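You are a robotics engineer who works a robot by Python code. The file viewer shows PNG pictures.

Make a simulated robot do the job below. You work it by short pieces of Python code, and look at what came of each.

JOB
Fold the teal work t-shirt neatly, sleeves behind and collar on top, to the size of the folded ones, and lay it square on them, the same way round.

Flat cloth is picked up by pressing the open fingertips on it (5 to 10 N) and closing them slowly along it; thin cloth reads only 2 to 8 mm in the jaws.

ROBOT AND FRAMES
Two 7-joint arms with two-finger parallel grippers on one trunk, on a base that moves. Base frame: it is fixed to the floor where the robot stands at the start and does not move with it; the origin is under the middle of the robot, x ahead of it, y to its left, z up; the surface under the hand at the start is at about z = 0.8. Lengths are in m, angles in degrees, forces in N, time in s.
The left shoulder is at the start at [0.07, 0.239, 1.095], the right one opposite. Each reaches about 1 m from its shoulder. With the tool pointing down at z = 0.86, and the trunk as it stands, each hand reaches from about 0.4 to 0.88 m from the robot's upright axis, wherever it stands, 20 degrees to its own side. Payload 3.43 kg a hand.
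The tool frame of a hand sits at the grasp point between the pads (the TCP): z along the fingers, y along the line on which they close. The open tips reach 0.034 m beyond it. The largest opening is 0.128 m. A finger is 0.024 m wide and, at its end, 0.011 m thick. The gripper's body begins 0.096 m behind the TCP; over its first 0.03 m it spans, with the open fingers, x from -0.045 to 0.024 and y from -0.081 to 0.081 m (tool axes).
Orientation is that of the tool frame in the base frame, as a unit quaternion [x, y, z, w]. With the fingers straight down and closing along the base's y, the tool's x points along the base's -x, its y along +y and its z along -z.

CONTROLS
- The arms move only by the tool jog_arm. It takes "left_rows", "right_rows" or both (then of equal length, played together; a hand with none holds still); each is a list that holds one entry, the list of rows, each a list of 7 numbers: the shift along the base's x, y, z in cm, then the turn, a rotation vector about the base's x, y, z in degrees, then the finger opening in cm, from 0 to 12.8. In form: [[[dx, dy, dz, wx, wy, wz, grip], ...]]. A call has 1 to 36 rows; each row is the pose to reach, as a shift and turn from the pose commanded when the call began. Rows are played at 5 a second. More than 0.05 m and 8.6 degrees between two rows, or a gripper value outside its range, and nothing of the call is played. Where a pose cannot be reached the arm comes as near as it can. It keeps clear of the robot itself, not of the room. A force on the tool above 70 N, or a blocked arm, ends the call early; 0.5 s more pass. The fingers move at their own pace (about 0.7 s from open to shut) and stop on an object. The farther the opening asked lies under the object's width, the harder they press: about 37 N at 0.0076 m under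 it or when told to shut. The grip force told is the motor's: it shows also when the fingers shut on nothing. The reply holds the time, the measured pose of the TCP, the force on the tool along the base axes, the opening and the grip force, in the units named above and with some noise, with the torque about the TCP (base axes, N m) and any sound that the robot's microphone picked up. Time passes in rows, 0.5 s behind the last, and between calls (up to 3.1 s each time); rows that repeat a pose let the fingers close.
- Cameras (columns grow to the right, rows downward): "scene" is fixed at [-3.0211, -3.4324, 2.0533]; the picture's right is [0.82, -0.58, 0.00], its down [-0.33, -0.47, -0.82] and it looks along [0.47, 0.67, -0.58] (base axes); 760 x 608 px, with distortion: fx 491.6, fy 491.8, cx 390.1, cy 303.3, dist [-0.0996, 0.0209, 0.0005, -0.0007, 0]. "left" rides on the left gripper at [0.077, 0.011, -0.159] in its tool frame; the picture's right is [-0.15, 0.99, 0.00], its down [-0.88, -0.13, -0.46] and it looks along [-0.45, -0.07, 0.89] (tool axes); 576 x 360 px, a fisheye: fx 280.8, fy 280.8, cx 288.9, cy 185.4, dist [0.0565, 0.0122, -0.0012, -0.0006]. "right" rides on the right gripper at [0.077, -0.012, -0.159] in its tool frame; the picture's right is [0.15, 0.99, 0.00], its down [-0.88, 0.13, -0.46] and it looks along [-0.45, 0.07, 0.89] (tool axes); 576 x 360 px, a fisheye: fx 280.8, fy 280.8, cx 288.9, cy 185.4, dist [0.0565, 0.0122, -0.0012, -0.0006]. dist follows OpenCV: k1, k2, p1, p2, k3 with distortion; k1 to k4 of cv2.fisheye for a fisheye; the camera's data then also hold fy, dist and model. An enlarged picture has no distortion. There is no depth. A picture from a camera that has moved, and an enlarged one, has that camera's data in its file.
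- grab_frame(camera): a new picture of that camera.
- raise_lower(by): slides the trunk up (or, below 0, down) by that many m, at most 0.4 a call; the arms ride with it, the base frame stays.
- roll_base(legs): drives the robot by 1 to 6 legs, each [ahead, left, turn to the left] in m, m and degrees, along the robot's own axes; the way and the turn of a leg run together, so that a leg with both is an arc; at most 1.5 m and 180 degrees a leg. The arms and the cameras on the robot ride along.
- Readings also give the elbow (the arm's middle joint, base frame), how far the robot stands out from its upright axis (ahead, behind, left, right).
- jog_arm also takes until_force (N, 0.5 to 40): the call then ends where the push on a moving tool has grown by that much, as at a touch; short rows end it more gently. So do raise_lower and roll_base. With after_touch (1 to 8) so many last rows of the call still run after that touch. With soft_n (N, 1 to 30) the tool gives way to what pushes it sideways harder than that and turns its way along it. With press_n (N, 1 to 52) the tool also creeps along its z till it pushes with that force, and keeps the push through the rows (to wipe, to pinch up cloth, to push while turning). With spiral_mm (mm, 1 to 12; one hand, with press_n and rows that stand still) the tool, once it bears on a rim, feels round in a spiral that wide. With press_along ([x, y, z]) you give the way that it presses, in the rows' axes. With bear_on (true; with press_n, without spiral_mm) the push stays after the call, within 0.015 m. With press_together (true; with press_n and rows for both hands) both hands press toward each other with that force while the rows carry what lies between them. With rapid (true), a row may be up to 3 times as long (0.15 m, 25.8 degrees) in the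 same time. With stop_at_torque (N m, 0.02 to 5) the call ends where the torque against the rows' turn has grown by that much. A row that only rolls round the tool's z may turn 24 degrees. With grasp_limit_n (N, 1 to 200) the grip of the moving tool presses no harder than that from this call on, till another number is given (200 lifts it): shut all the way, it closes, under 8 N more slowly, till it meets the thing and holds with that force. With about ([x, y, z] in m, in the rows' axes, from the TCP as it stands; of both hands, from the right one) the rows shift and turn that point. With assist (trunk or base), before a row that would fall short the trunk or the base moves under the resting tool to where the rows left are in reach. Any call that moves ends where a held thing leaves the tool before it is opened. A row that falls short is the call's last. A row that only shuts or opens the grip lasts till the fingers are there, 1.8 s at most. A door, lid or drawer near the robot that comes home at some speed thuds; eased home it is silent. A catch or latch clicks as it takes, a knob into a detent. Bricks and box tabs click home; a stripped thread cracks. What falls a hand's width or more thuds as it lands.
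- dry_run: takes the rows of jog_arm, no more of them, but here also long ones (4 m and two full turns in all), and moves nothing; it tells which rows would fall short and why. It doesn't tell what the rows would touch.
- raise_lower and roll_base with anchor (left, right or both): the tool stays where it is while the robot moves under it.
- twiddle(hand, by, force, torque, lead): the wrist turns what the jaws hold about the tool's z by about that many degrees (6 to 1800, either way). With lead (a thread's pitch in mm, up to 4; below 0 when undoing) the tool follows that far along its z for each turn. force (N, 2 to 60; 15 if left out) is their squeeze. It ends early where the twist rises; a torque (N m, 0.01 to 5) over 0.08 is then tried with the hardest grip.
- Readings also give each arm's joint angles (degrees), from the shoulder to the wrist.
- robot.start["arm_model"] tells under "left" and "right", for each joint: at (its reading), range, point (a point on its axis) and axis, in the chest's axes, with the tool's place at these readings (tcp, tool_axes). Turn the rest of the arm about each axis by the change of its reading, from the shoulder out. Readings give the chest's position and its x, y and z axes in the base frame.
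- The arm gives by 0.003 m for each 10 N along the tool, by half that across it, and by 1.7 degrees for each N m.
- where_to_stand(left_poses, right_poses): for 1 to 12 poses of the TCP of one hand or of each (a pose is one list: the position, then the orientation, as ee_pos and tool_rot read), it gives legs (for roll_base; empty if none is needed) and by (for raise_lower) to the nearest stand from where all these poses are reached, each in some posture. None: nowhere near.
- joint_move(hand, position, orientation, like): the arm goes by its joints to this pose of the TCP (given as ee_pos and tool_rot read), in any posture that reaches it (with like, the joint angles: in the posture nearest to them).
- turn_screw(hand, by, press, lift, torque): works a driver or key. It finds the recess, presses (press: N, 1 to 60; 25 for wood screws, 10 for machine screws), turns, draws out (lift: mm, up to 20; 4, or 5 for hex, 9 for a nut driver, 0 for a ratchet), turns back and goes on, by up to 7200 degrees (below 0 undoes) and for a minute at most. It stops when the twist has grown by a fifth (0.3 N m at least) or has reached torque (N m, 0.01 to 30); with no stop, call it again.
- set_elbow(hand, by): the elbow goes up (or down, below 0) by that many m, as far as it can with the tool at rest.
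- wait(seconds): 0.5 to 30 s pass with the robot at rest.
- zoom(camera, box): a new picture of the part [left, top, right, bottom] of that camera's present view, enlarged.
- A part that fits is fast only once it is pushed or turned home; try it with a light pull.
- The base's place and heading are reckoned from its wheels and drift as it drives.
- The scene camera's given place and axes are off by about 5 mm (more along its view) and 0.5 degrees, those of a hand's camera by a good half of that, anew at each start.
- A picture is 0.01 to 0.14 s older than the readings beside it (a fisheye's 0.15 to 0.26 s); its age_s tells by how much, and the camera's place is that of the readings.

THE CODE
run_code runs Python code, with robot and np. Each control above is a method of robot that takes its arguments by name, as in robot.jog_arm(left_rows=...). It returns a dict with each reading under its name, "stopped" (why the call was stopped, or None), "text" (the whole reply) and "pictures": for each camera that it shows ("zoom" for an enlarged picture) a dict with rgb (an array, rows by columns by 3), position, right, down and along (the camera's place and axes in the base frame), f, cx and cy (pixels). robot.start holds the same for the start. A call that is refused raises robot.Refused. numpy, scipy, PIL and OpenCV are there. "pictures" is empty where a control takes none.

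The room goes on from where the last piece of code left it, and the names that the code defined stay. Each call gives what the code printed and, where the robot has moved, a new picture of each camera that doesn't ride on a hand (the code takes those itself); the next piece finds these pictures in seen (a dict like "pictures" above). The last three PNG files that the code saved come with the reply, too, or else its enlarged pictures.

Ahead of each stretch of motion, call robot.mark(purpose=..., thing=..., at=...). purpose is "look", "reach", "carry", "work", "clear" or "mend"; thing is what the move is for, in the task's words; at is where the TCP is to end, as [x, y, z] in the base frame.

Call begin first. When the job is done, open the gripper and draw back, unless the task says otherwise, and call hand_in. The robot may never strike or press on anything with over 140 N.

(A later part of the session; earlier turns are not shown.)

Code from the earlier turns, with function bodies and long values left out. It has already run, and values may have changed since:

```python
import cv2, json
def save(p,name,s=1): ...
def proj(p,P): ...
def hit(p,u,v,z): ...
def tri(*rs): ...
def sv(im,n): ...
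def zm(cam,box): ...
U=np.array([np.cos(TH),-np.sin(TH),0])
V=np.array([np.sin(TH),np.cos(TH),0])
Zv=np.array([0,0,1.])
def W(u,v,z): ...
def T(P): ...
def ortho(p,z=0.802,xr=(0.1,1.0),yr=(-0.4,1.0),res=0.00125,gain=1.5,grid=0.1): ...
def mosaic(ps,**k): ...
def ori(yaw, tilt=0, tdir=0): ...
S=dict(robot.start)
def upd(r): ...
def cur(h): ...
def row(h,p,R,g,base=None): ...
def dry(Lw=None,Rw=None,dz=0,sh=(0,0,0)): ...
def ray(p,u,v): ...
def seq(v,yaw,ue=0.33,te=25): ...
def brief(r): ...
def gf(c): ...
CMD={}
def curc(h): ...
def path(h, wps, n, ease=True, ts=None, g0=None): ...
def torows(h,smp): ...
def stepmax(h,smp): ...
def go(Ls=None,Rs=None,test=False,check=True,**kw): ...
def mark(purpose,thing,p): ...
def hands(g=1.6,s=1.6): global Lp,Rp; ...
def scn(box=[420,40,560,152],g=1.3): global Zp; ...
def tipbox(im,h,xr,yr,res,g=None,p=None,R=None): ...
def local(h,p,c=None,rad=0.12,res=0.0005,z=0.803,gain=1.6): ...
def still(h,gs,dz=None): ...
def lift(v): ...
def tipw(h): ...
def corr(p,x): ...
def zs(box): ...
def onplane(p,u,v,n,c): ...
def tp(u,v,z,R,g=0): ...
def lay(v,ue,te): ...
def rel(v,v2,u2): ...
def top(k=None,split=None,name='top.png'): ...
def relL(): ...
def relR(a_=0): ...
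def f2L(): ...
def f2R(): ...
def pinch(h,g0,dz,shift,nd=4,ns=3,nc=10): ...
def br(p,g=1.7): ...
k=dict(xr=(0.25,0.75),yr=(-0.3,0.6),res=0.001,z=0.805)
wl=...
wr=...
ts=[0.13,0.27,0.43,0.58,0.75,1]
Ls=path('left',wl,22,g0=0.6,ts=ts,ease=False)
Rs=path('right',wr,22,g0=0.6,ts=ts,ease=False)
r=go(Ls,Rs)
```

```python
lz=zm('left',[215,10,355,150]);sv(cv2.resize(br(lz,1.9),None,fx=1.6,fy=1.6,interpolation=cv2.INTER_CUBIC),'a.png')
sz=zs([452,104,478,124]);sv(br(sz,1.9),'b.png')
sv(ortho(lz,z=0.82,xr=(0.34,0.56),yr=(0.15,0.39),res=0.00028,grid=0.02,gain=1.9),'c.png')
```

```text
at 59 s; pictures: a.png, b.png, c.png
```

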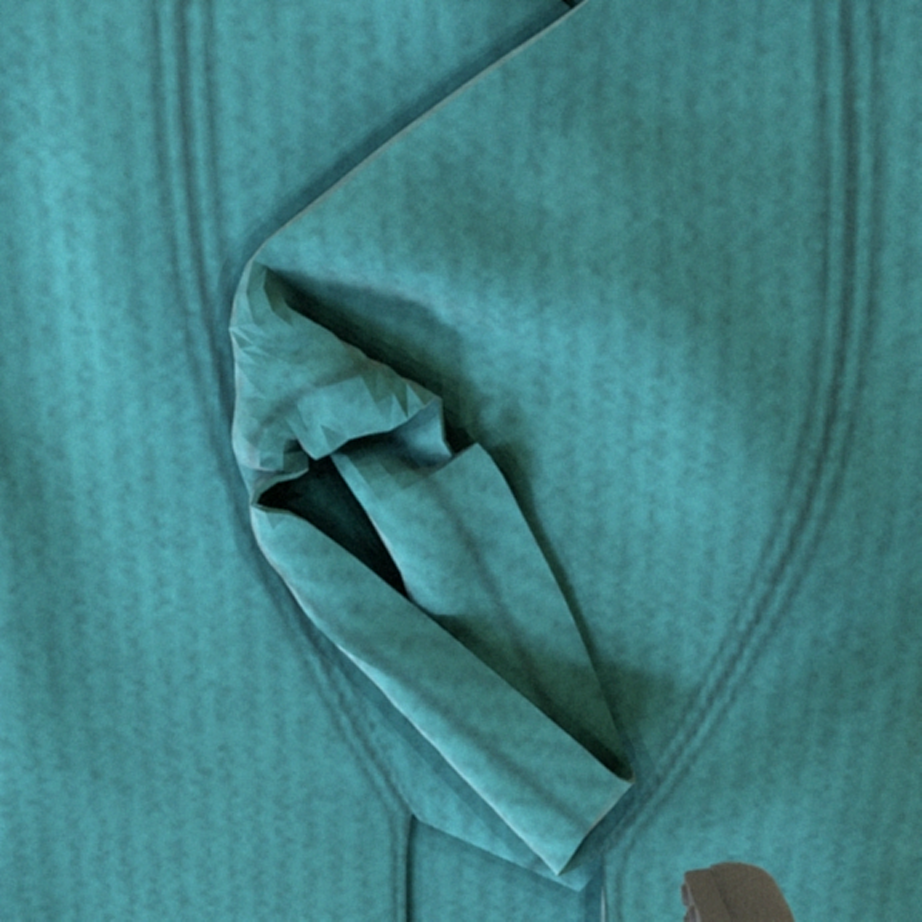

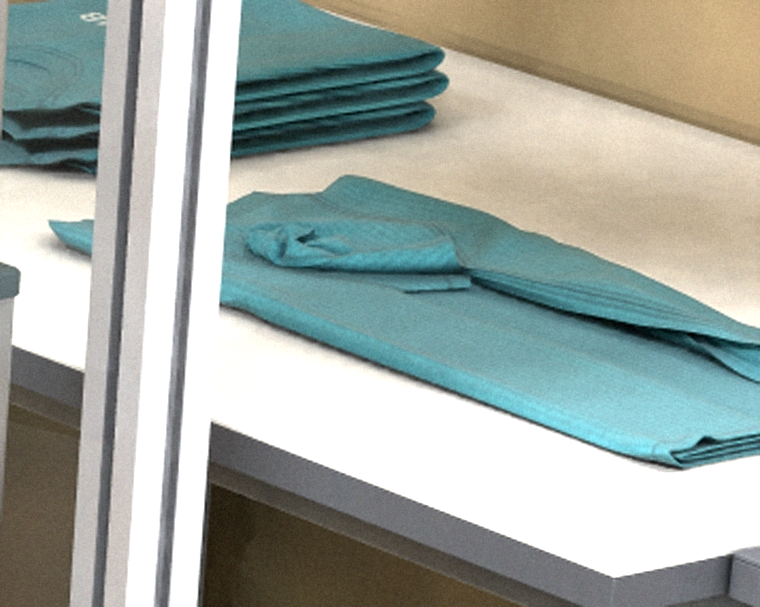

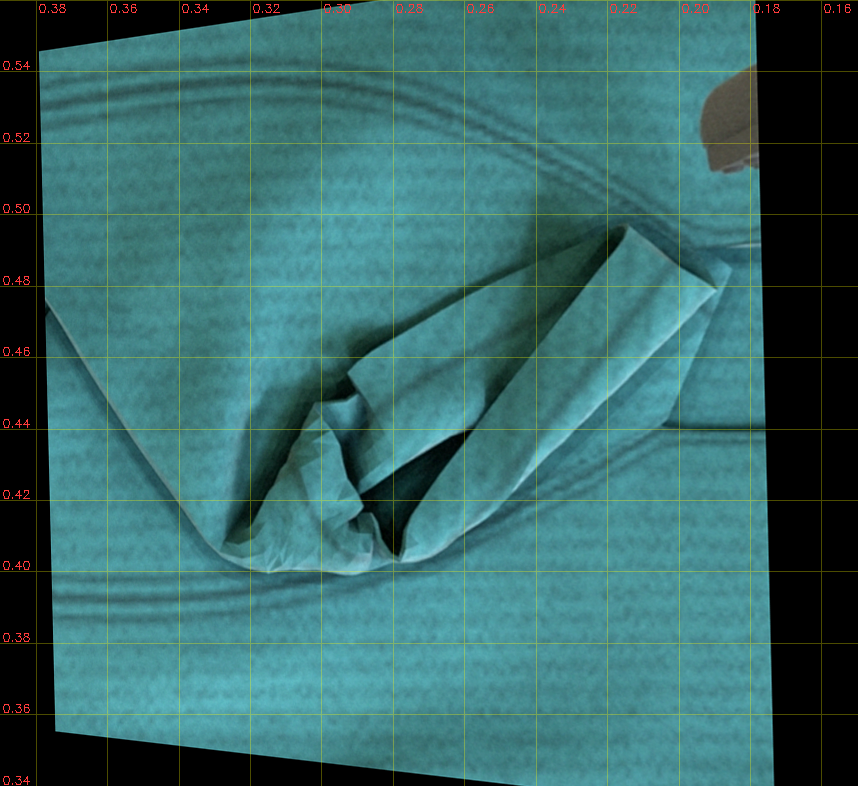

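```python
A1=path('left',[tp(0.485,0.275,0.875,ori(0),3.6),tp(0.487,0.284,0.822,ori(10),3.5)],14,ts=[0.8,1],ease=False)
p,R,g=A1[-1]
A2=[tp(0.482,0.283,0.816,ori(10),3.5)]+[tp(0.482-0.105*t,0.283-0.018*t,0.815,ori(10),3.5) for t in np.linspace(0.1,1,10)]
A2+=[tp(0.372,0.264,0.822,ori(10),3.5),tp(0.37,0.262,0.845,ori(10),3.6),tp(0.38,0.255,0.88,ori(9),3.8),tp(0.395,0.245,0.92,ori(7),4.2),tp(0.41,0.23,0.955,ori(4),4.6),tp(0.42,0.22,0.975,ori(2),5),tp(0.423,0.215,0.98,ori(0),5)]
Ls=A1+A2;print(len(Ls),stepmax('left',Ls))
mark('mend','sleeve of the teal work t-shirt',A2[10][0])
r=go(Ls,None)
if r:
    hands();sv(br(zs([445,100,495,130]),1.9),'b.png');sv(ortho(Lp,z=0.81,xr=(0.25,0.75),yr=(-0.3,0.6),res=0.001),'c.png')
```

```text
32 (0.0439, 7.14)
t 65.9 stopped None
  left uvz [0.4233 0.2143 1.0139] F [0.0, 0.9, -0.2] gap 0.0498 gf 0.2 q [80.5, 30.2, -86.8, 129.9, 82.6, -94.4, 95.8] elb [0.451, 0.527, 1.232]
  right uvz [ 0.5493 -0.2212  1.0503] F [1.3, -2.7, 1.6] gap 0.0493 gf 0.0 q [70.7, 59.6, -65.3, 114.7, -95.6, 101.0, -54.1] elb [0.305, -0.494, 1.227]
  base [0.0034, 0.0997, 0.1] chest [0.0052, 0.0981, 1.2939] [0.6, 0.3, 0.49, 0.68]
at 66 s; pictures: scene, hands.png, b.png, c.png
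```

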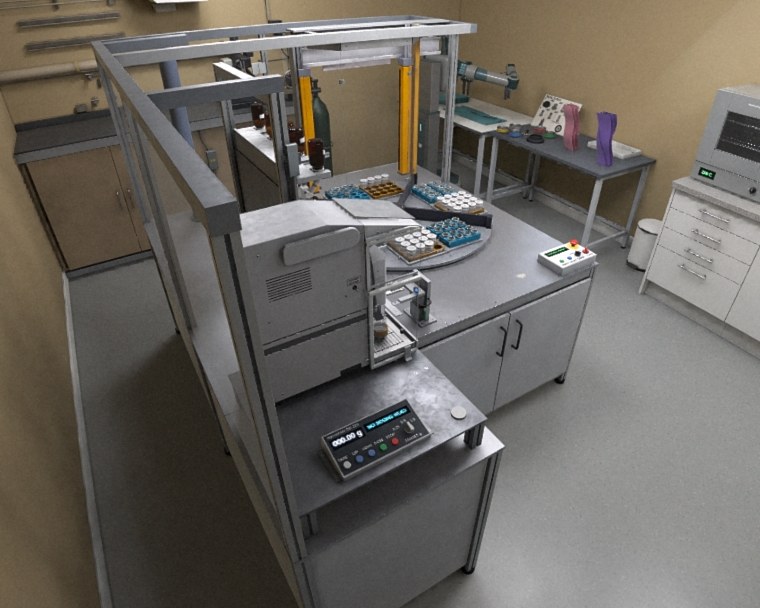

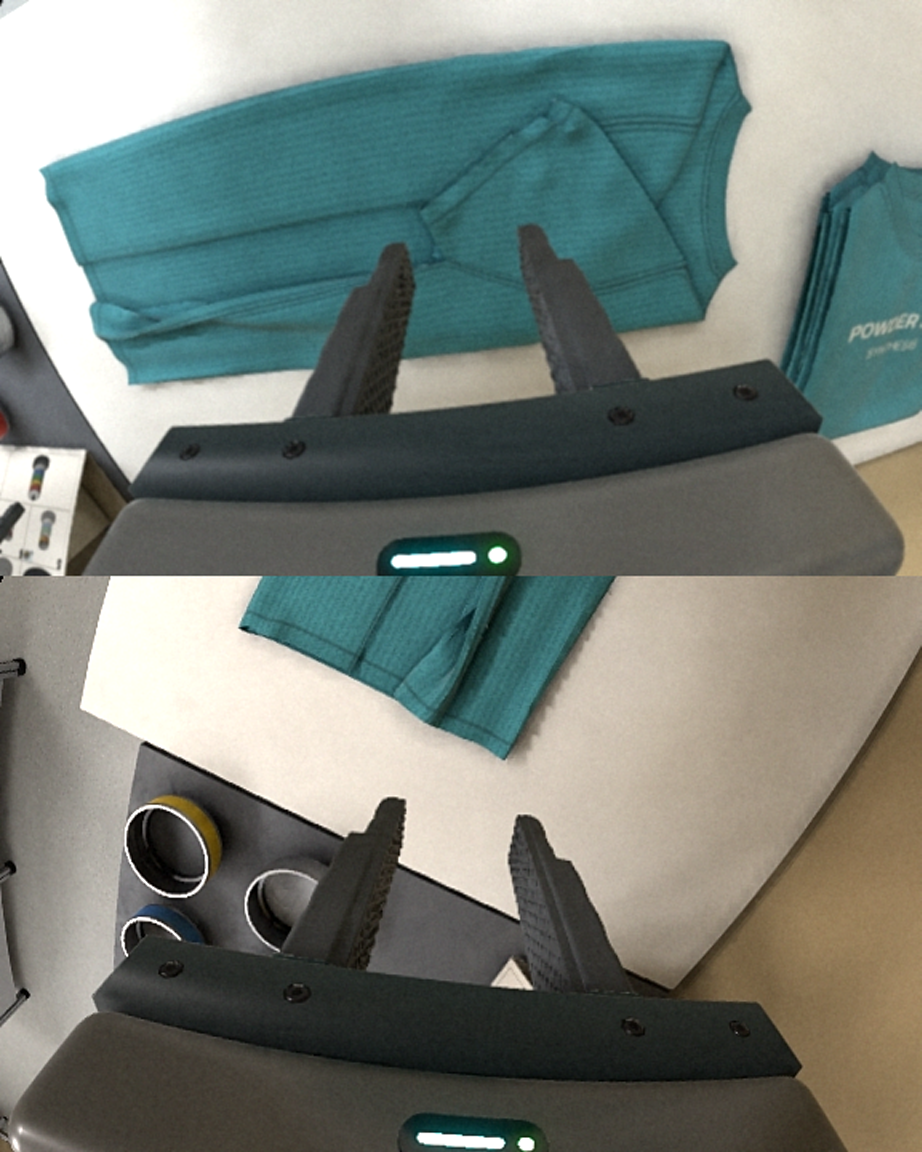

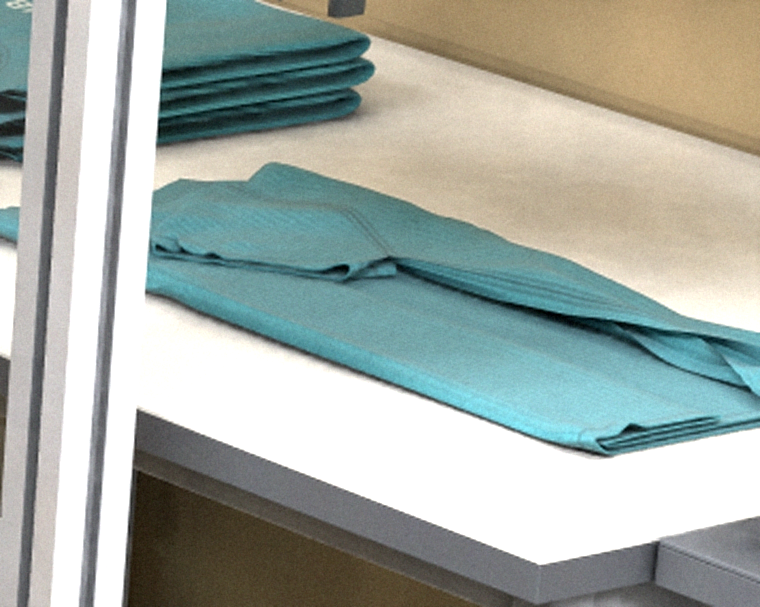

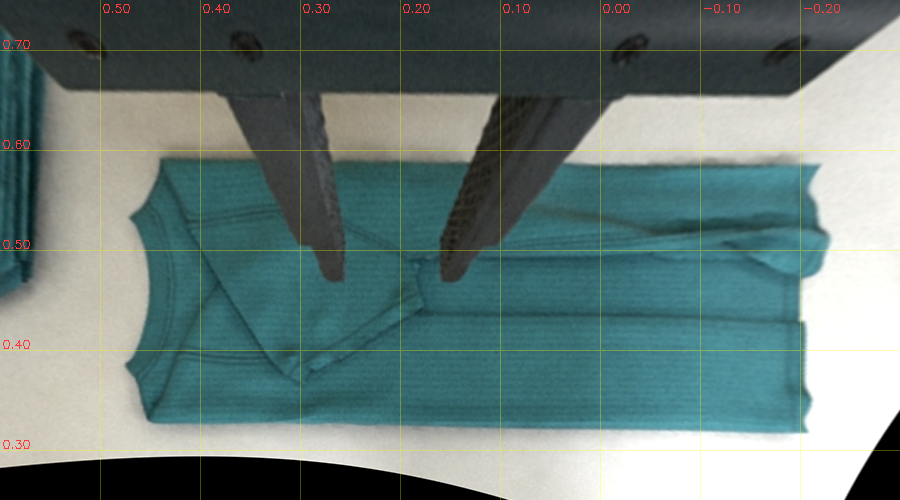

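```python
UN,UFAR=0.352,0.562
def s3(u,dv):
    a_=[tp(u,-0.17,0.88,ori(0)),tp(u,-0.17,0.806,ori(0)),tp(u,-0.12,0.90,ori(0,4,-90)),tp(u,-0.04,0.99,ori(0,8,-90)),tp(u,0.05,1.035,ori(0,12,-90))]
    b_=[tp(u,0.05+dv,1.035,ori(0,12,-90)),tp(u,0.33,0.95,ori(0,22,-90)),tp(u,0.395,0.83,ori(0,28,-90)),tp(u,0.41,0.82,ori(0,0)),tp(u,0.48,0.82,ori(0,0)),tp(u,0.47,0.95,ori(0,0)),tp(u,0.16,0.95,ori(0,0)),tp(u,0.16,0.81,ori(0,0))]
    return [w[:2] for w in a_]+[(w[0]-dv*V,w[1]) for w in b_]
for sh in((0,0,0),(-0.05,0,0),(-0.1,0,0),(-0.06,-0.06,0)):
    for dv in(0.2,):
        print(sh,dv,dry(s3(UN,dv),s3(UFAR,dv),sh=sh))
# column and walls
print('column pts',[T(hit(Lp,0,0,0.8))])
```

```text
(0, 0, 0) 0.2 left hand would fall short: row 2 (row 2: the arm would meet the robot's body; short by 0.006 m and 0.0 degrees; another posture of the arm reaches the last pose; with assist the robot looks for a place from which the rows are in reach)
(-0.05, 0, 0) 0.2 every row is in reach
(-0.1, 0, 0) 0.2 right hand would fall short: row 8 (row 8: joint 2 at its end (1 is at the shoulder); short by 0.021 m and 1.0 degrees; another posture of the arm reaches the last pose; with assist the robot looks for a place from which the rows are in reach)
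(-0.06, -0.06, 0) 0.2 right hand would fall short: row 8, 9 (row 8: joint 2 at its end (1 is at the shoulder); short by 0.044 m and 2.0 degrees; another posture of the arm reaches the last pose; with assist the robot looks for a place from which the rows are in reach)
column pts [array([ 0.13394098, -0.20860374,  0.8       ])]
at 66 s; pictures: scene
```

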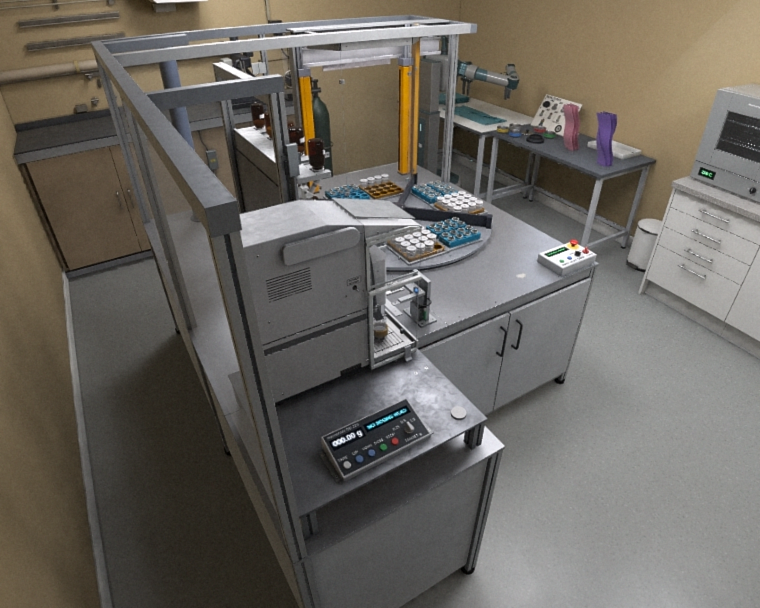

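```python
print(dry(s3(UN,0.24),s3(UFAR,0.24),sh=(-0.05,0,0)))
mark('reach','hem of the teal work t-shirt',W(UN,-0.17,0.84))
r=brief(robot.roll_base(legs=[[-0.05,0,0]]));CMD.clear()
Ls=path('left',[tp(0.355,-0.10,0.905,ori(0),4.8),tp(UN,-0.168,0.835,ori(0),4.6)],15,ts=[0.72,1])
Rs=path('right',[tp(0.555,-0.18,0.90,ori(-8),4.8),tp(UFAR,-0.168,0.835,ori(0),4.6)],15,ts=[0.72,1])
r=go(Ls,Rs)
if r: hands(); sv(np.hstack([local('left',Lp,rad=0.14,z=0.808),local('right',Rp,rad=0.14,z=0.808)]),'a.png');scn([465,95,525,143],1.6)
```

```text
every row is in reach
t 67.7 stopped None
  left uvz [0.3741 0.2117 1.0133] F [-0.2, 0.6, 0.7] gap 0.0498 gf 0.1 q [80.5, 30.2, -86.8, 129.9, 82.5, -94.4, 95.9] elb [0.401, 0.527, 1.232]
  right uvz [ 0.5006 -0.2238  1.0502] F [1.4, -1.9, 1.5] gap 0.0493 gf 0.0 q [70.8, 59.5, -65.3, 114.6, -95.5, 101.2, -54.1] elb [0.256, -0.494, 1.227]
  base [-0.048, 0.1, 0.3] chest [-0.0436, 0.0981, 1.2939] [0.61, 0.3, 0.49, 0.68]
t 71.7 stopped None
  left uvz [ 0.3518 -0.1681  0.8687] F [0.4, 0.9, 0.6] gap 0.0462 gf 0.0 q [67.9, -21.9, -98.8, 77.6, 69.7, -85.4, 98.6] elb [0.376, 0.149, 1.144]
  right uvz [ 0.5608 -0.1679  0.8691] F [0.5, -0.3, 0.4] gap 0.0465 gf 0.1 q [61.6, 46.5, -76.4, 96.9, -110.0, 84.9, -127.7] elb [0.305, -0.429, 1.149]
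  base [-0.0481, 0.1, 0.3] chest [-0.0443, 0.0961, 1.2935] [0.66, 0.3, 0.31, 0.61]
at 72 s; pictures: scene, hands.png, a.png, scn.png
```

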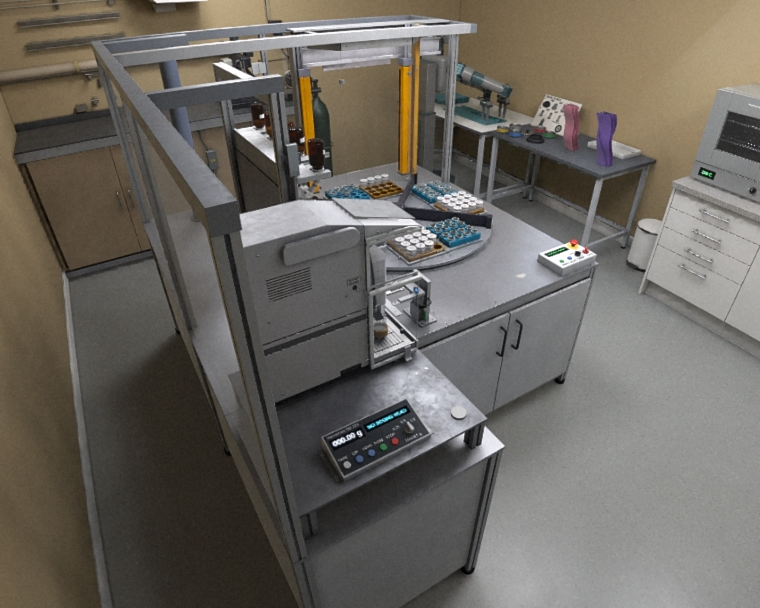

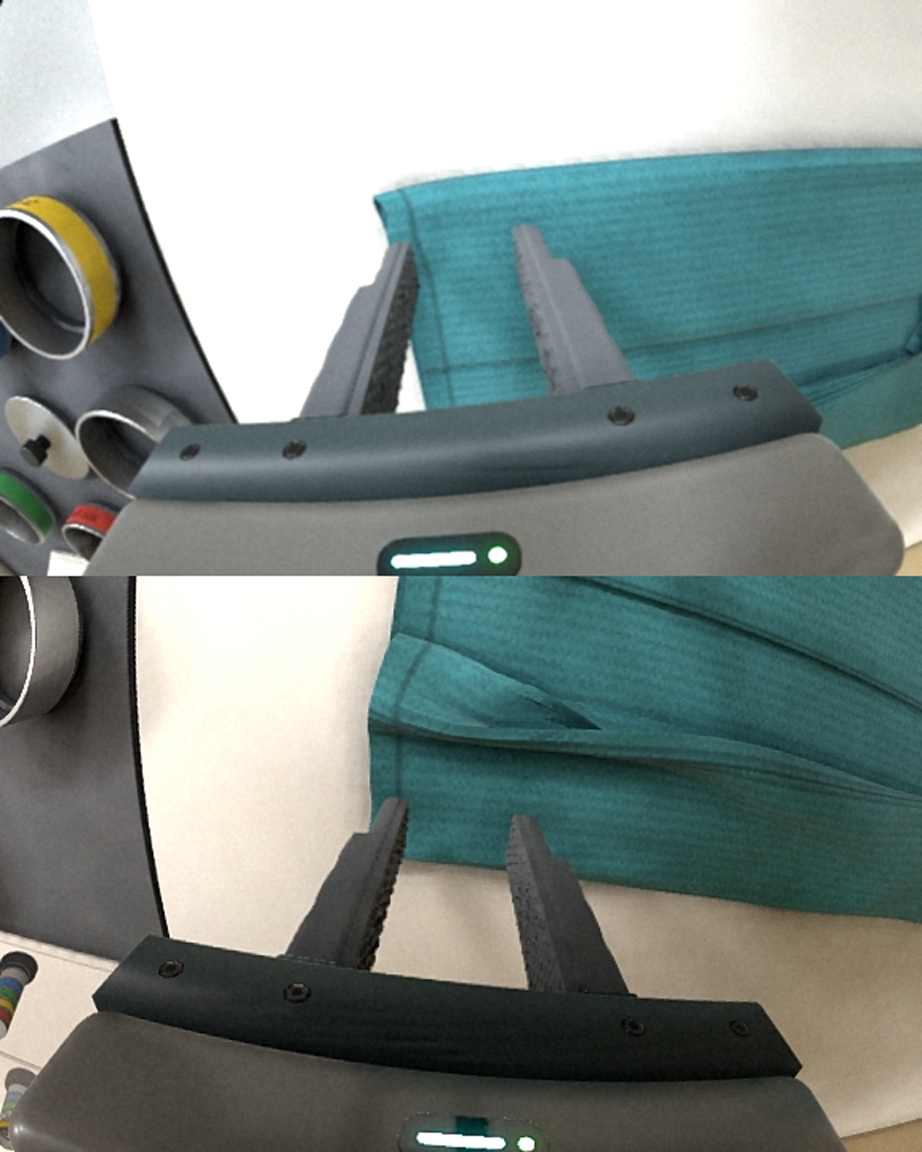

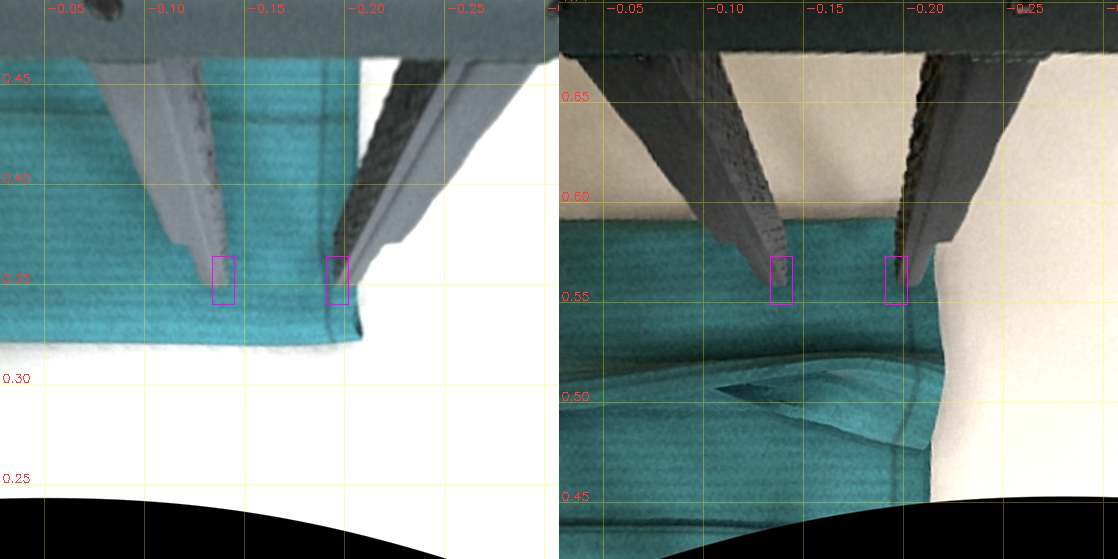

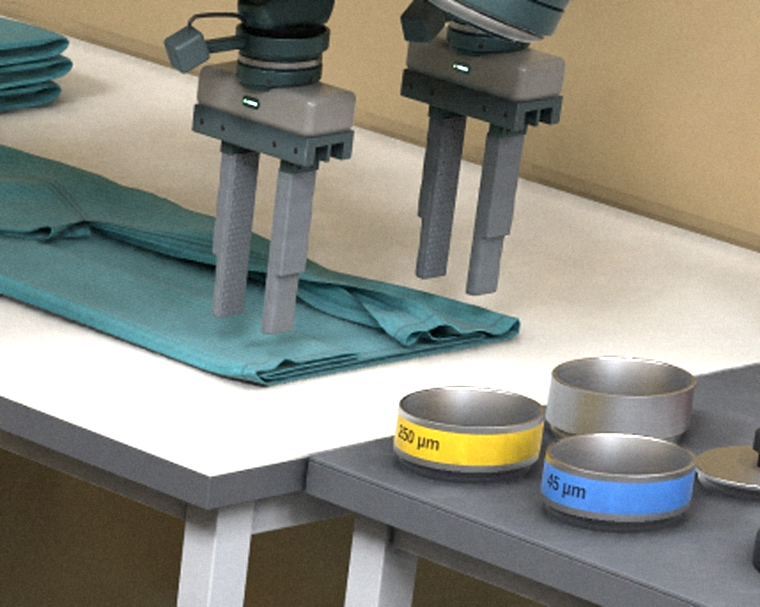

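```python
def pinch(h,g0,dz,shift=(0,0,0),pre=(0,0,0),nd=5,ns=4,nc=12):
    p,R=curc(h); out=[]; d0=Zv*dz+np.array(pre)
    for i in range(nd): out.append((p+d0*np.sin((i+1)/nd*np.pi/2),R,g0))
    for i in range(ns): out.append((p+d0,R,g0))
    for i in range(nc):
        t=(i+1)/nc; out.append((p+d0+np.array(shift)*t,R,g0*(1-t)))
    out.append(out[-1])
    return out
r=go(pinch('left',4.6,-0.021,pre=0.003*V),pinch('right',4.6,-0.021,pre=0.001*V+0.002*U),press_n=8.5)
hands()
sv(np.hstack([br(zm('left',[200,60,400,260]),1.4),br(zm('right',[180,60,380,260]))]),'a.png')
sv(br(zs([476,116,508,138]),1.9),'b.png')
```

```text
t 83.3 stopped None
  left uvz [ 0.3518 -0.1646  0.8378] F [0.9, -0.9, 7.6] gap 0.0064 gf 18.0 q [64.9, -21.5, -100.3, 75.4, 67.4, -83.4, 97.0] elb [0.368, 0.153, 1.124]
  right uvz [ 0.5637 -0.167   0.8377] F [-0.2, -0.6, 9.9] gap 0.0042 gf 37.1 q [59.4, 45.3, -77.2, 93.5, -111.6, 81.7, -129.3] elb [0.304, -0.422, 1.135]
  base [-0.048, 0.1, 0.3] chest [-0.0459, 0.0968, 1.2936] [0.66, 0.3, 0.32, 0.6]
at 83 s; pictures: scene, hands.png, a.png, b.png
```

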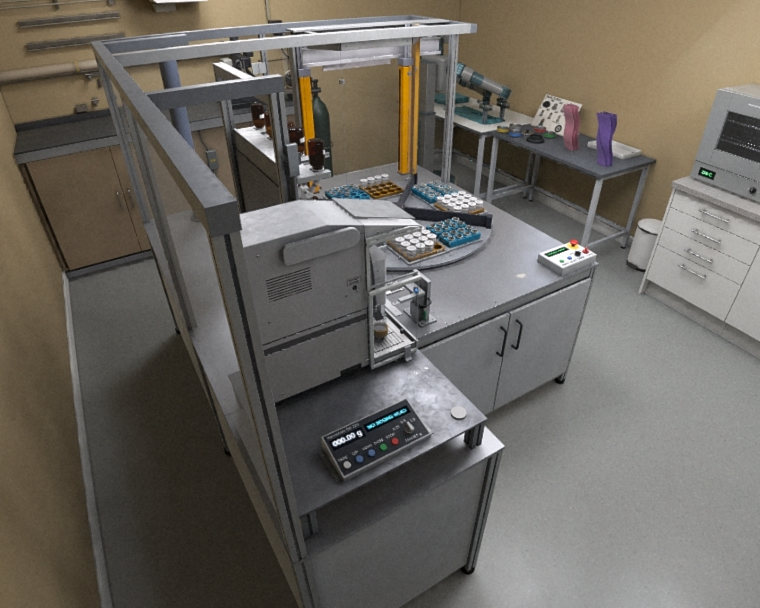

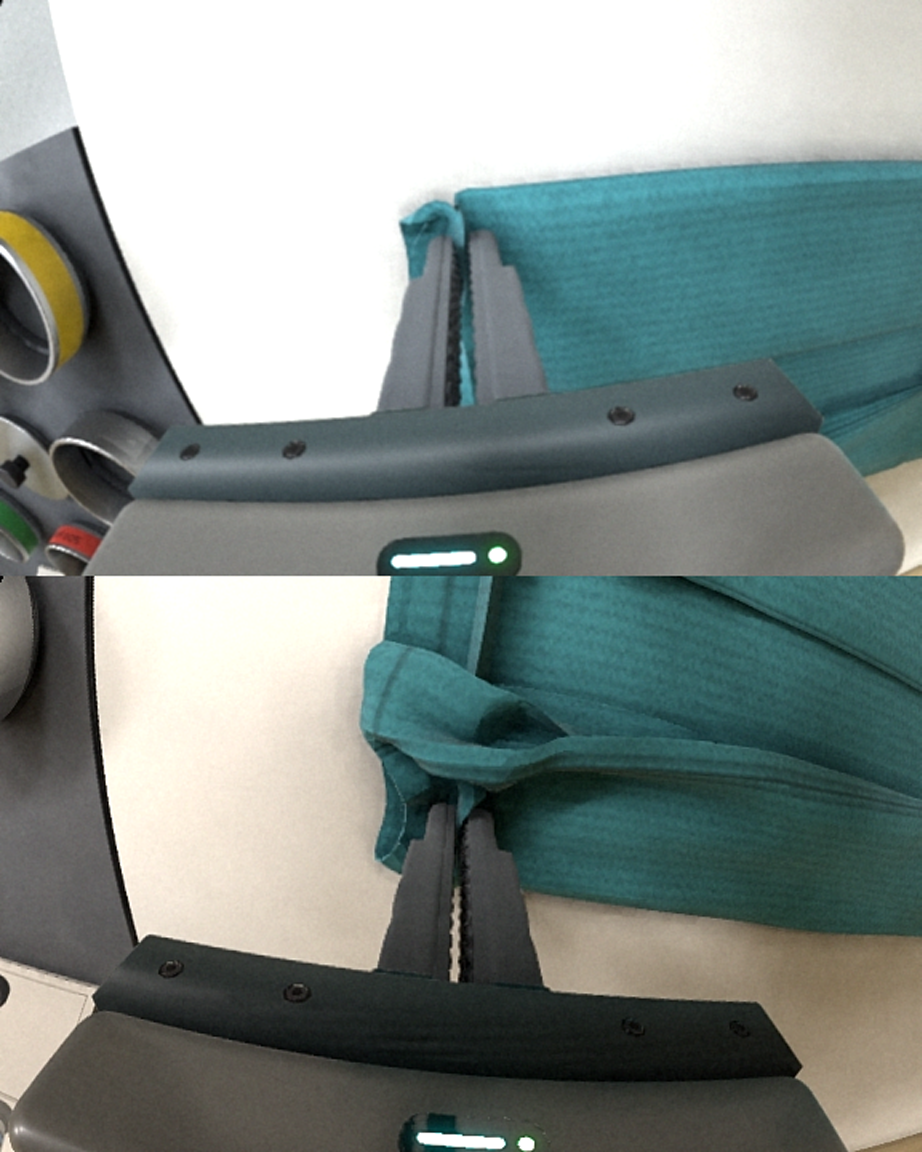

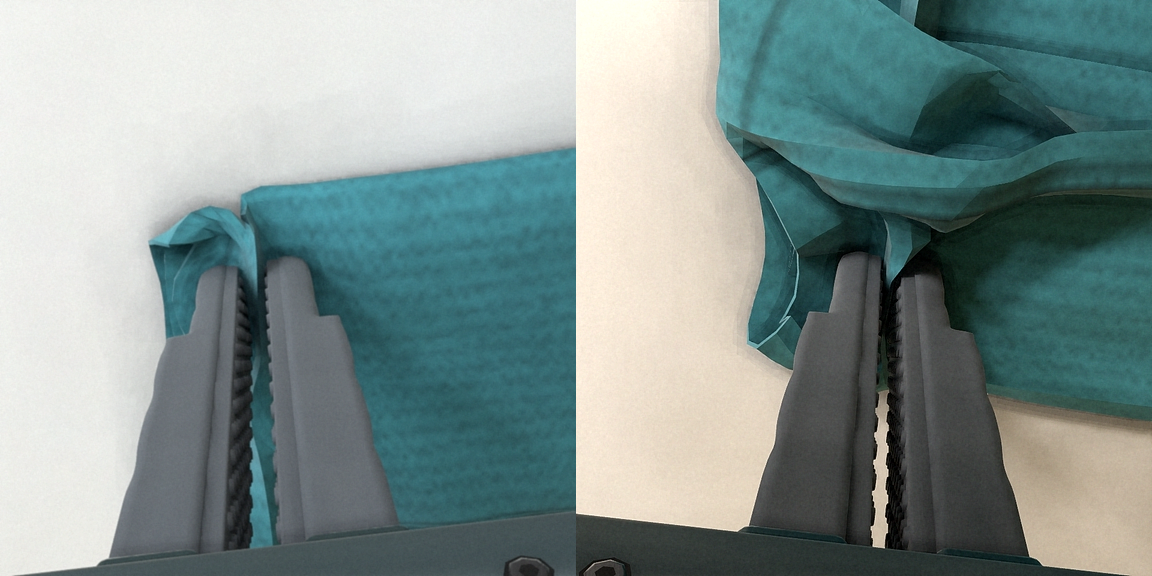

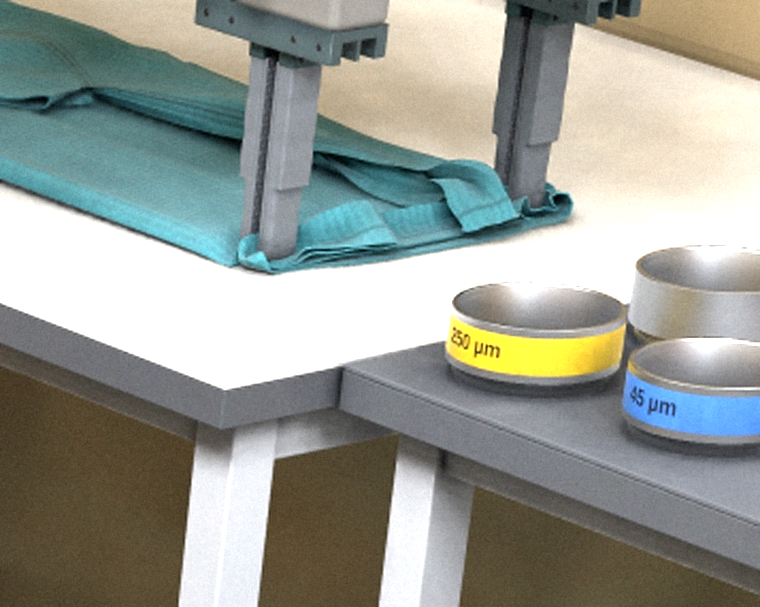

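```python
UFAR=0.564
def up3(u): return [tp(u,-0.16,0.825,ori(0)),tp(u,-0.115,0.905,ori(0,4,-90)),tp(u,-0.05,0.985,ori(0,8,-90)),tp(u,0.01,1.025,ori(0,12,-90))]
Ls=path('left',up3(UN-0.001),14,g0=0);Rs=path('right',up3(UFAR+0.001),14,g0=0)
mark('work','hem of the teal work t-shirt',W(UN,0.40,0.86))
r=go(Ls,Rs)
if r: hands();scn([445,80,515,136],1.7)
```

```text
t 86.7 stopped None
  left uvz [0.3515 0.017  1.0546] F [0.5, 0.1, -1.4] gap 0.0062 gf 16.9 q [78.6, 7.4, -80.3, 121.3, 80.2, -91.9, 108.0] elb [0.442, 0.363, 1.216]
  right uvz [0.5651 0.0175 1.0545] F [0.0, -1.3, 0.4] gap 0.0039 gf 37.1 q [89.2, 22.7, -90.0, 94.9, -94.0, 101.5, -105.1] elb [0.429, -0.274, 1.29]
  base [-0.0481, 0.1, 0.3] chest [-0.0435, 0.0982, 1.2952] [0.67, 0.3, 0.34, 0.44]
at 87 s; pictures: scene, hands.png, scn.png
```

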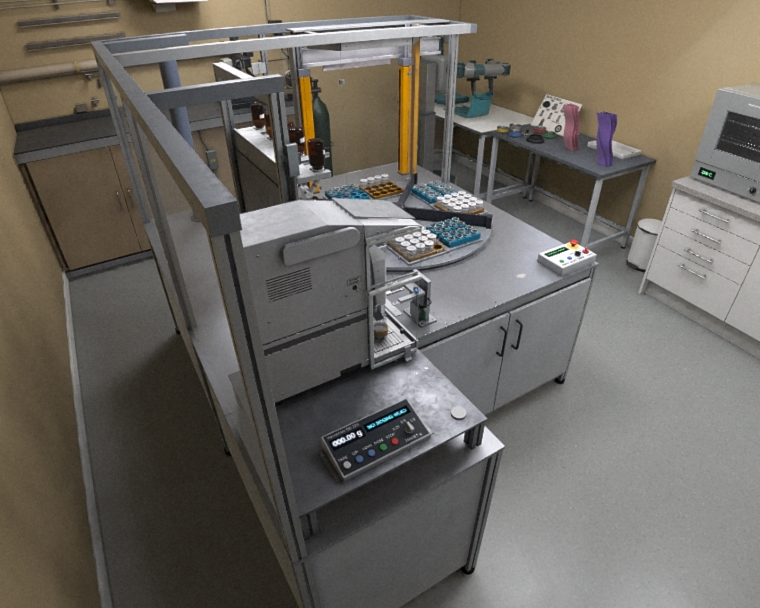

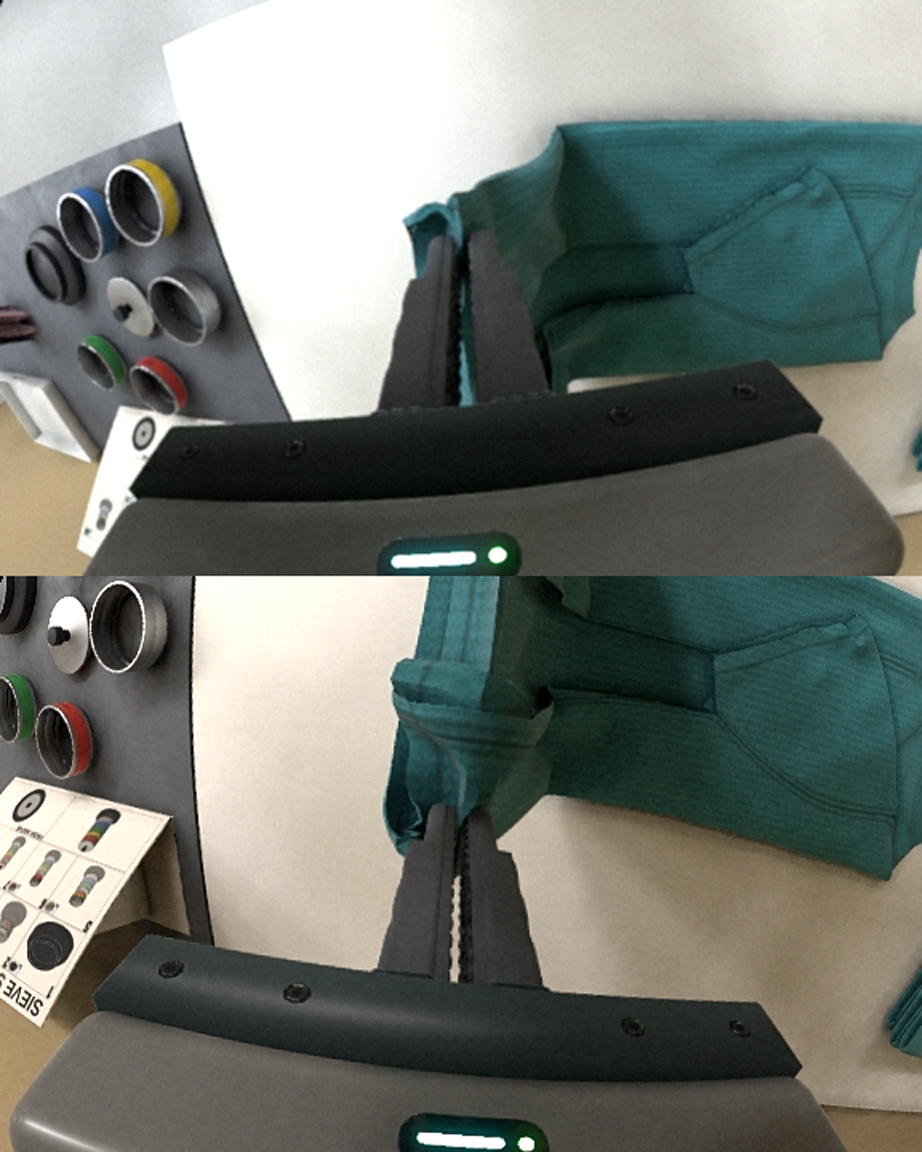

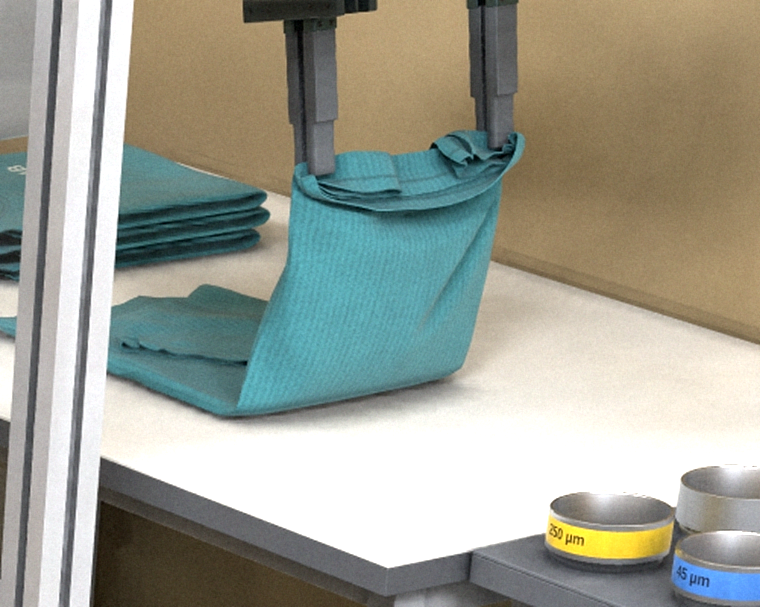

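```python
k=dict(xr=(0.25,0.7),yr=(-0.1,0.6),res=0.0007,z=0.808,grid=0.05,gain=1.8)
la=zm('left',[300,30,576,260]);ra=zm('right',[300,0,576,230])
sv(np.vstack([ortho(la,**k),ortho(ra,**k)]),'a.png')
```

```text
at 87 s; pictures: a.png
```

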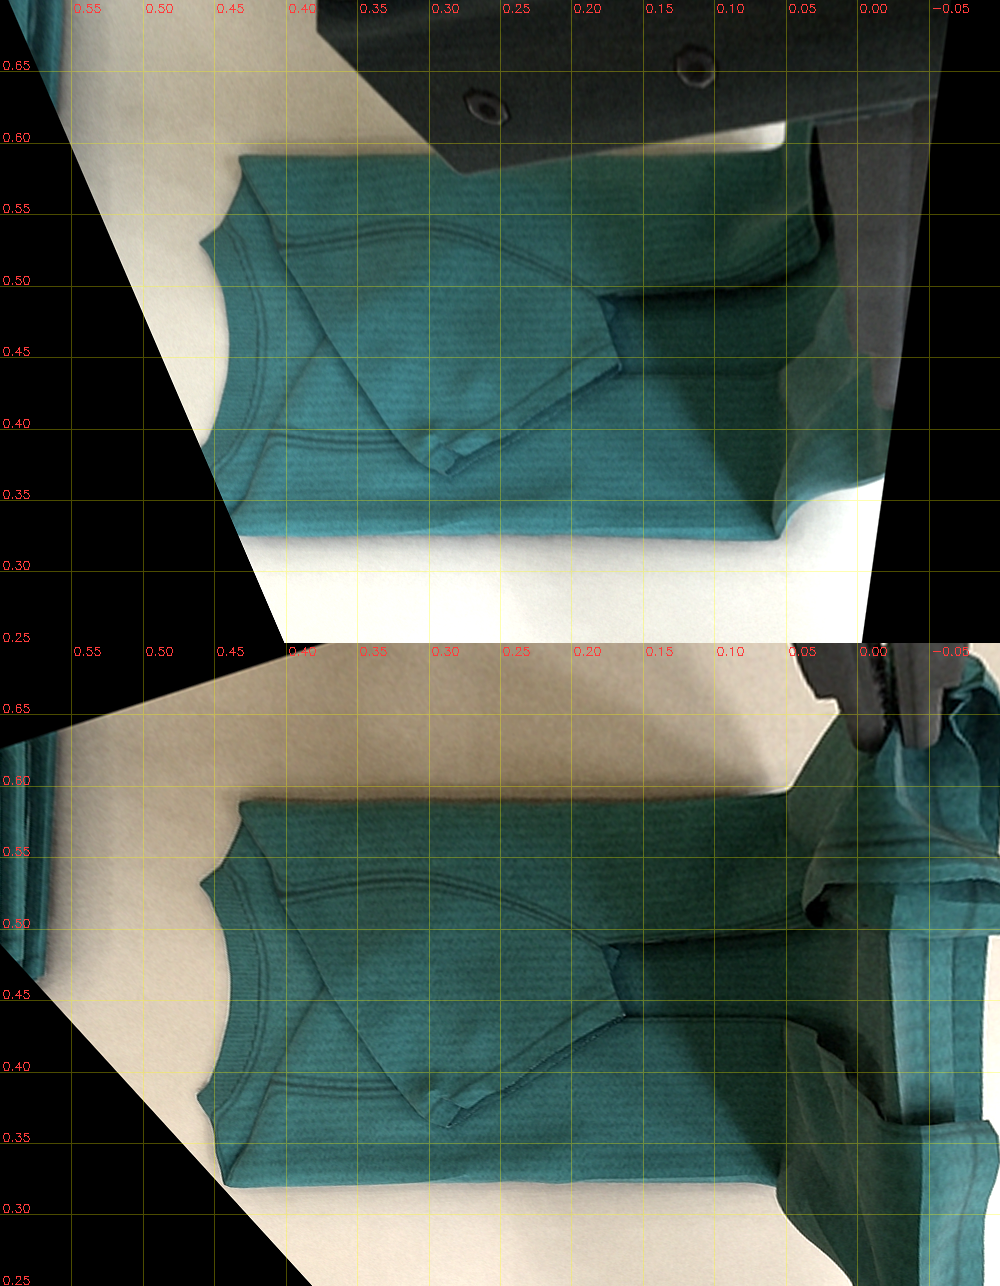

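```python
def leg(dxy,turn=0):
    h=np.radians(S['robot x, y, heading'][2]);c,s=np.cos(h),np.sin(h)
    return [float(c*dxy[0]+s*dxy[1]),float(-s*dxy[0]+c*dxy[1]),float(turn)]
r=brief(robot.roll_base(legs=[leg(0.24*V)]));CMD.clear()
hands();scn([445,80,515,136],1.7)
k=dict(xr=(0.25,0.7),yr=(-0.05,0.65),res=0.0007,z=0.808,grid=0.05,gain=1.8)
sv(np.vstack([ortho(Lp,**k),ortho(Rp,**k)]),'a.png')
```

```text
t 89.3 stopped None
  left uvz [0.3505 0.2561 1.0547] F [0.3, 0.8, -1.4] gap 0.0062 gf 17.3 q [78.7, 7.4, -80.3, 121.3, 80.3, -91.9, 108.1] elb [0.455, 0.601, 1.217]
  right uvz [0.5638 0.2557 1.0544] F [0.2, -0.8, 0.0] gap 0.0039 gf 36.7 q [89.2, 22.7, -90.0, 95.1, -94.1, 101.5, -104.9] elb [0.441, -0.036, 1.29]
  base [-0.0363, 0.3344, -0.2] chest [-0.0306, 0.3378, 1.2952] [0.67, 0.3, 0.34, 0.44]
at 89 s; pictures: scene, hands.png, scn.png, a.png
```

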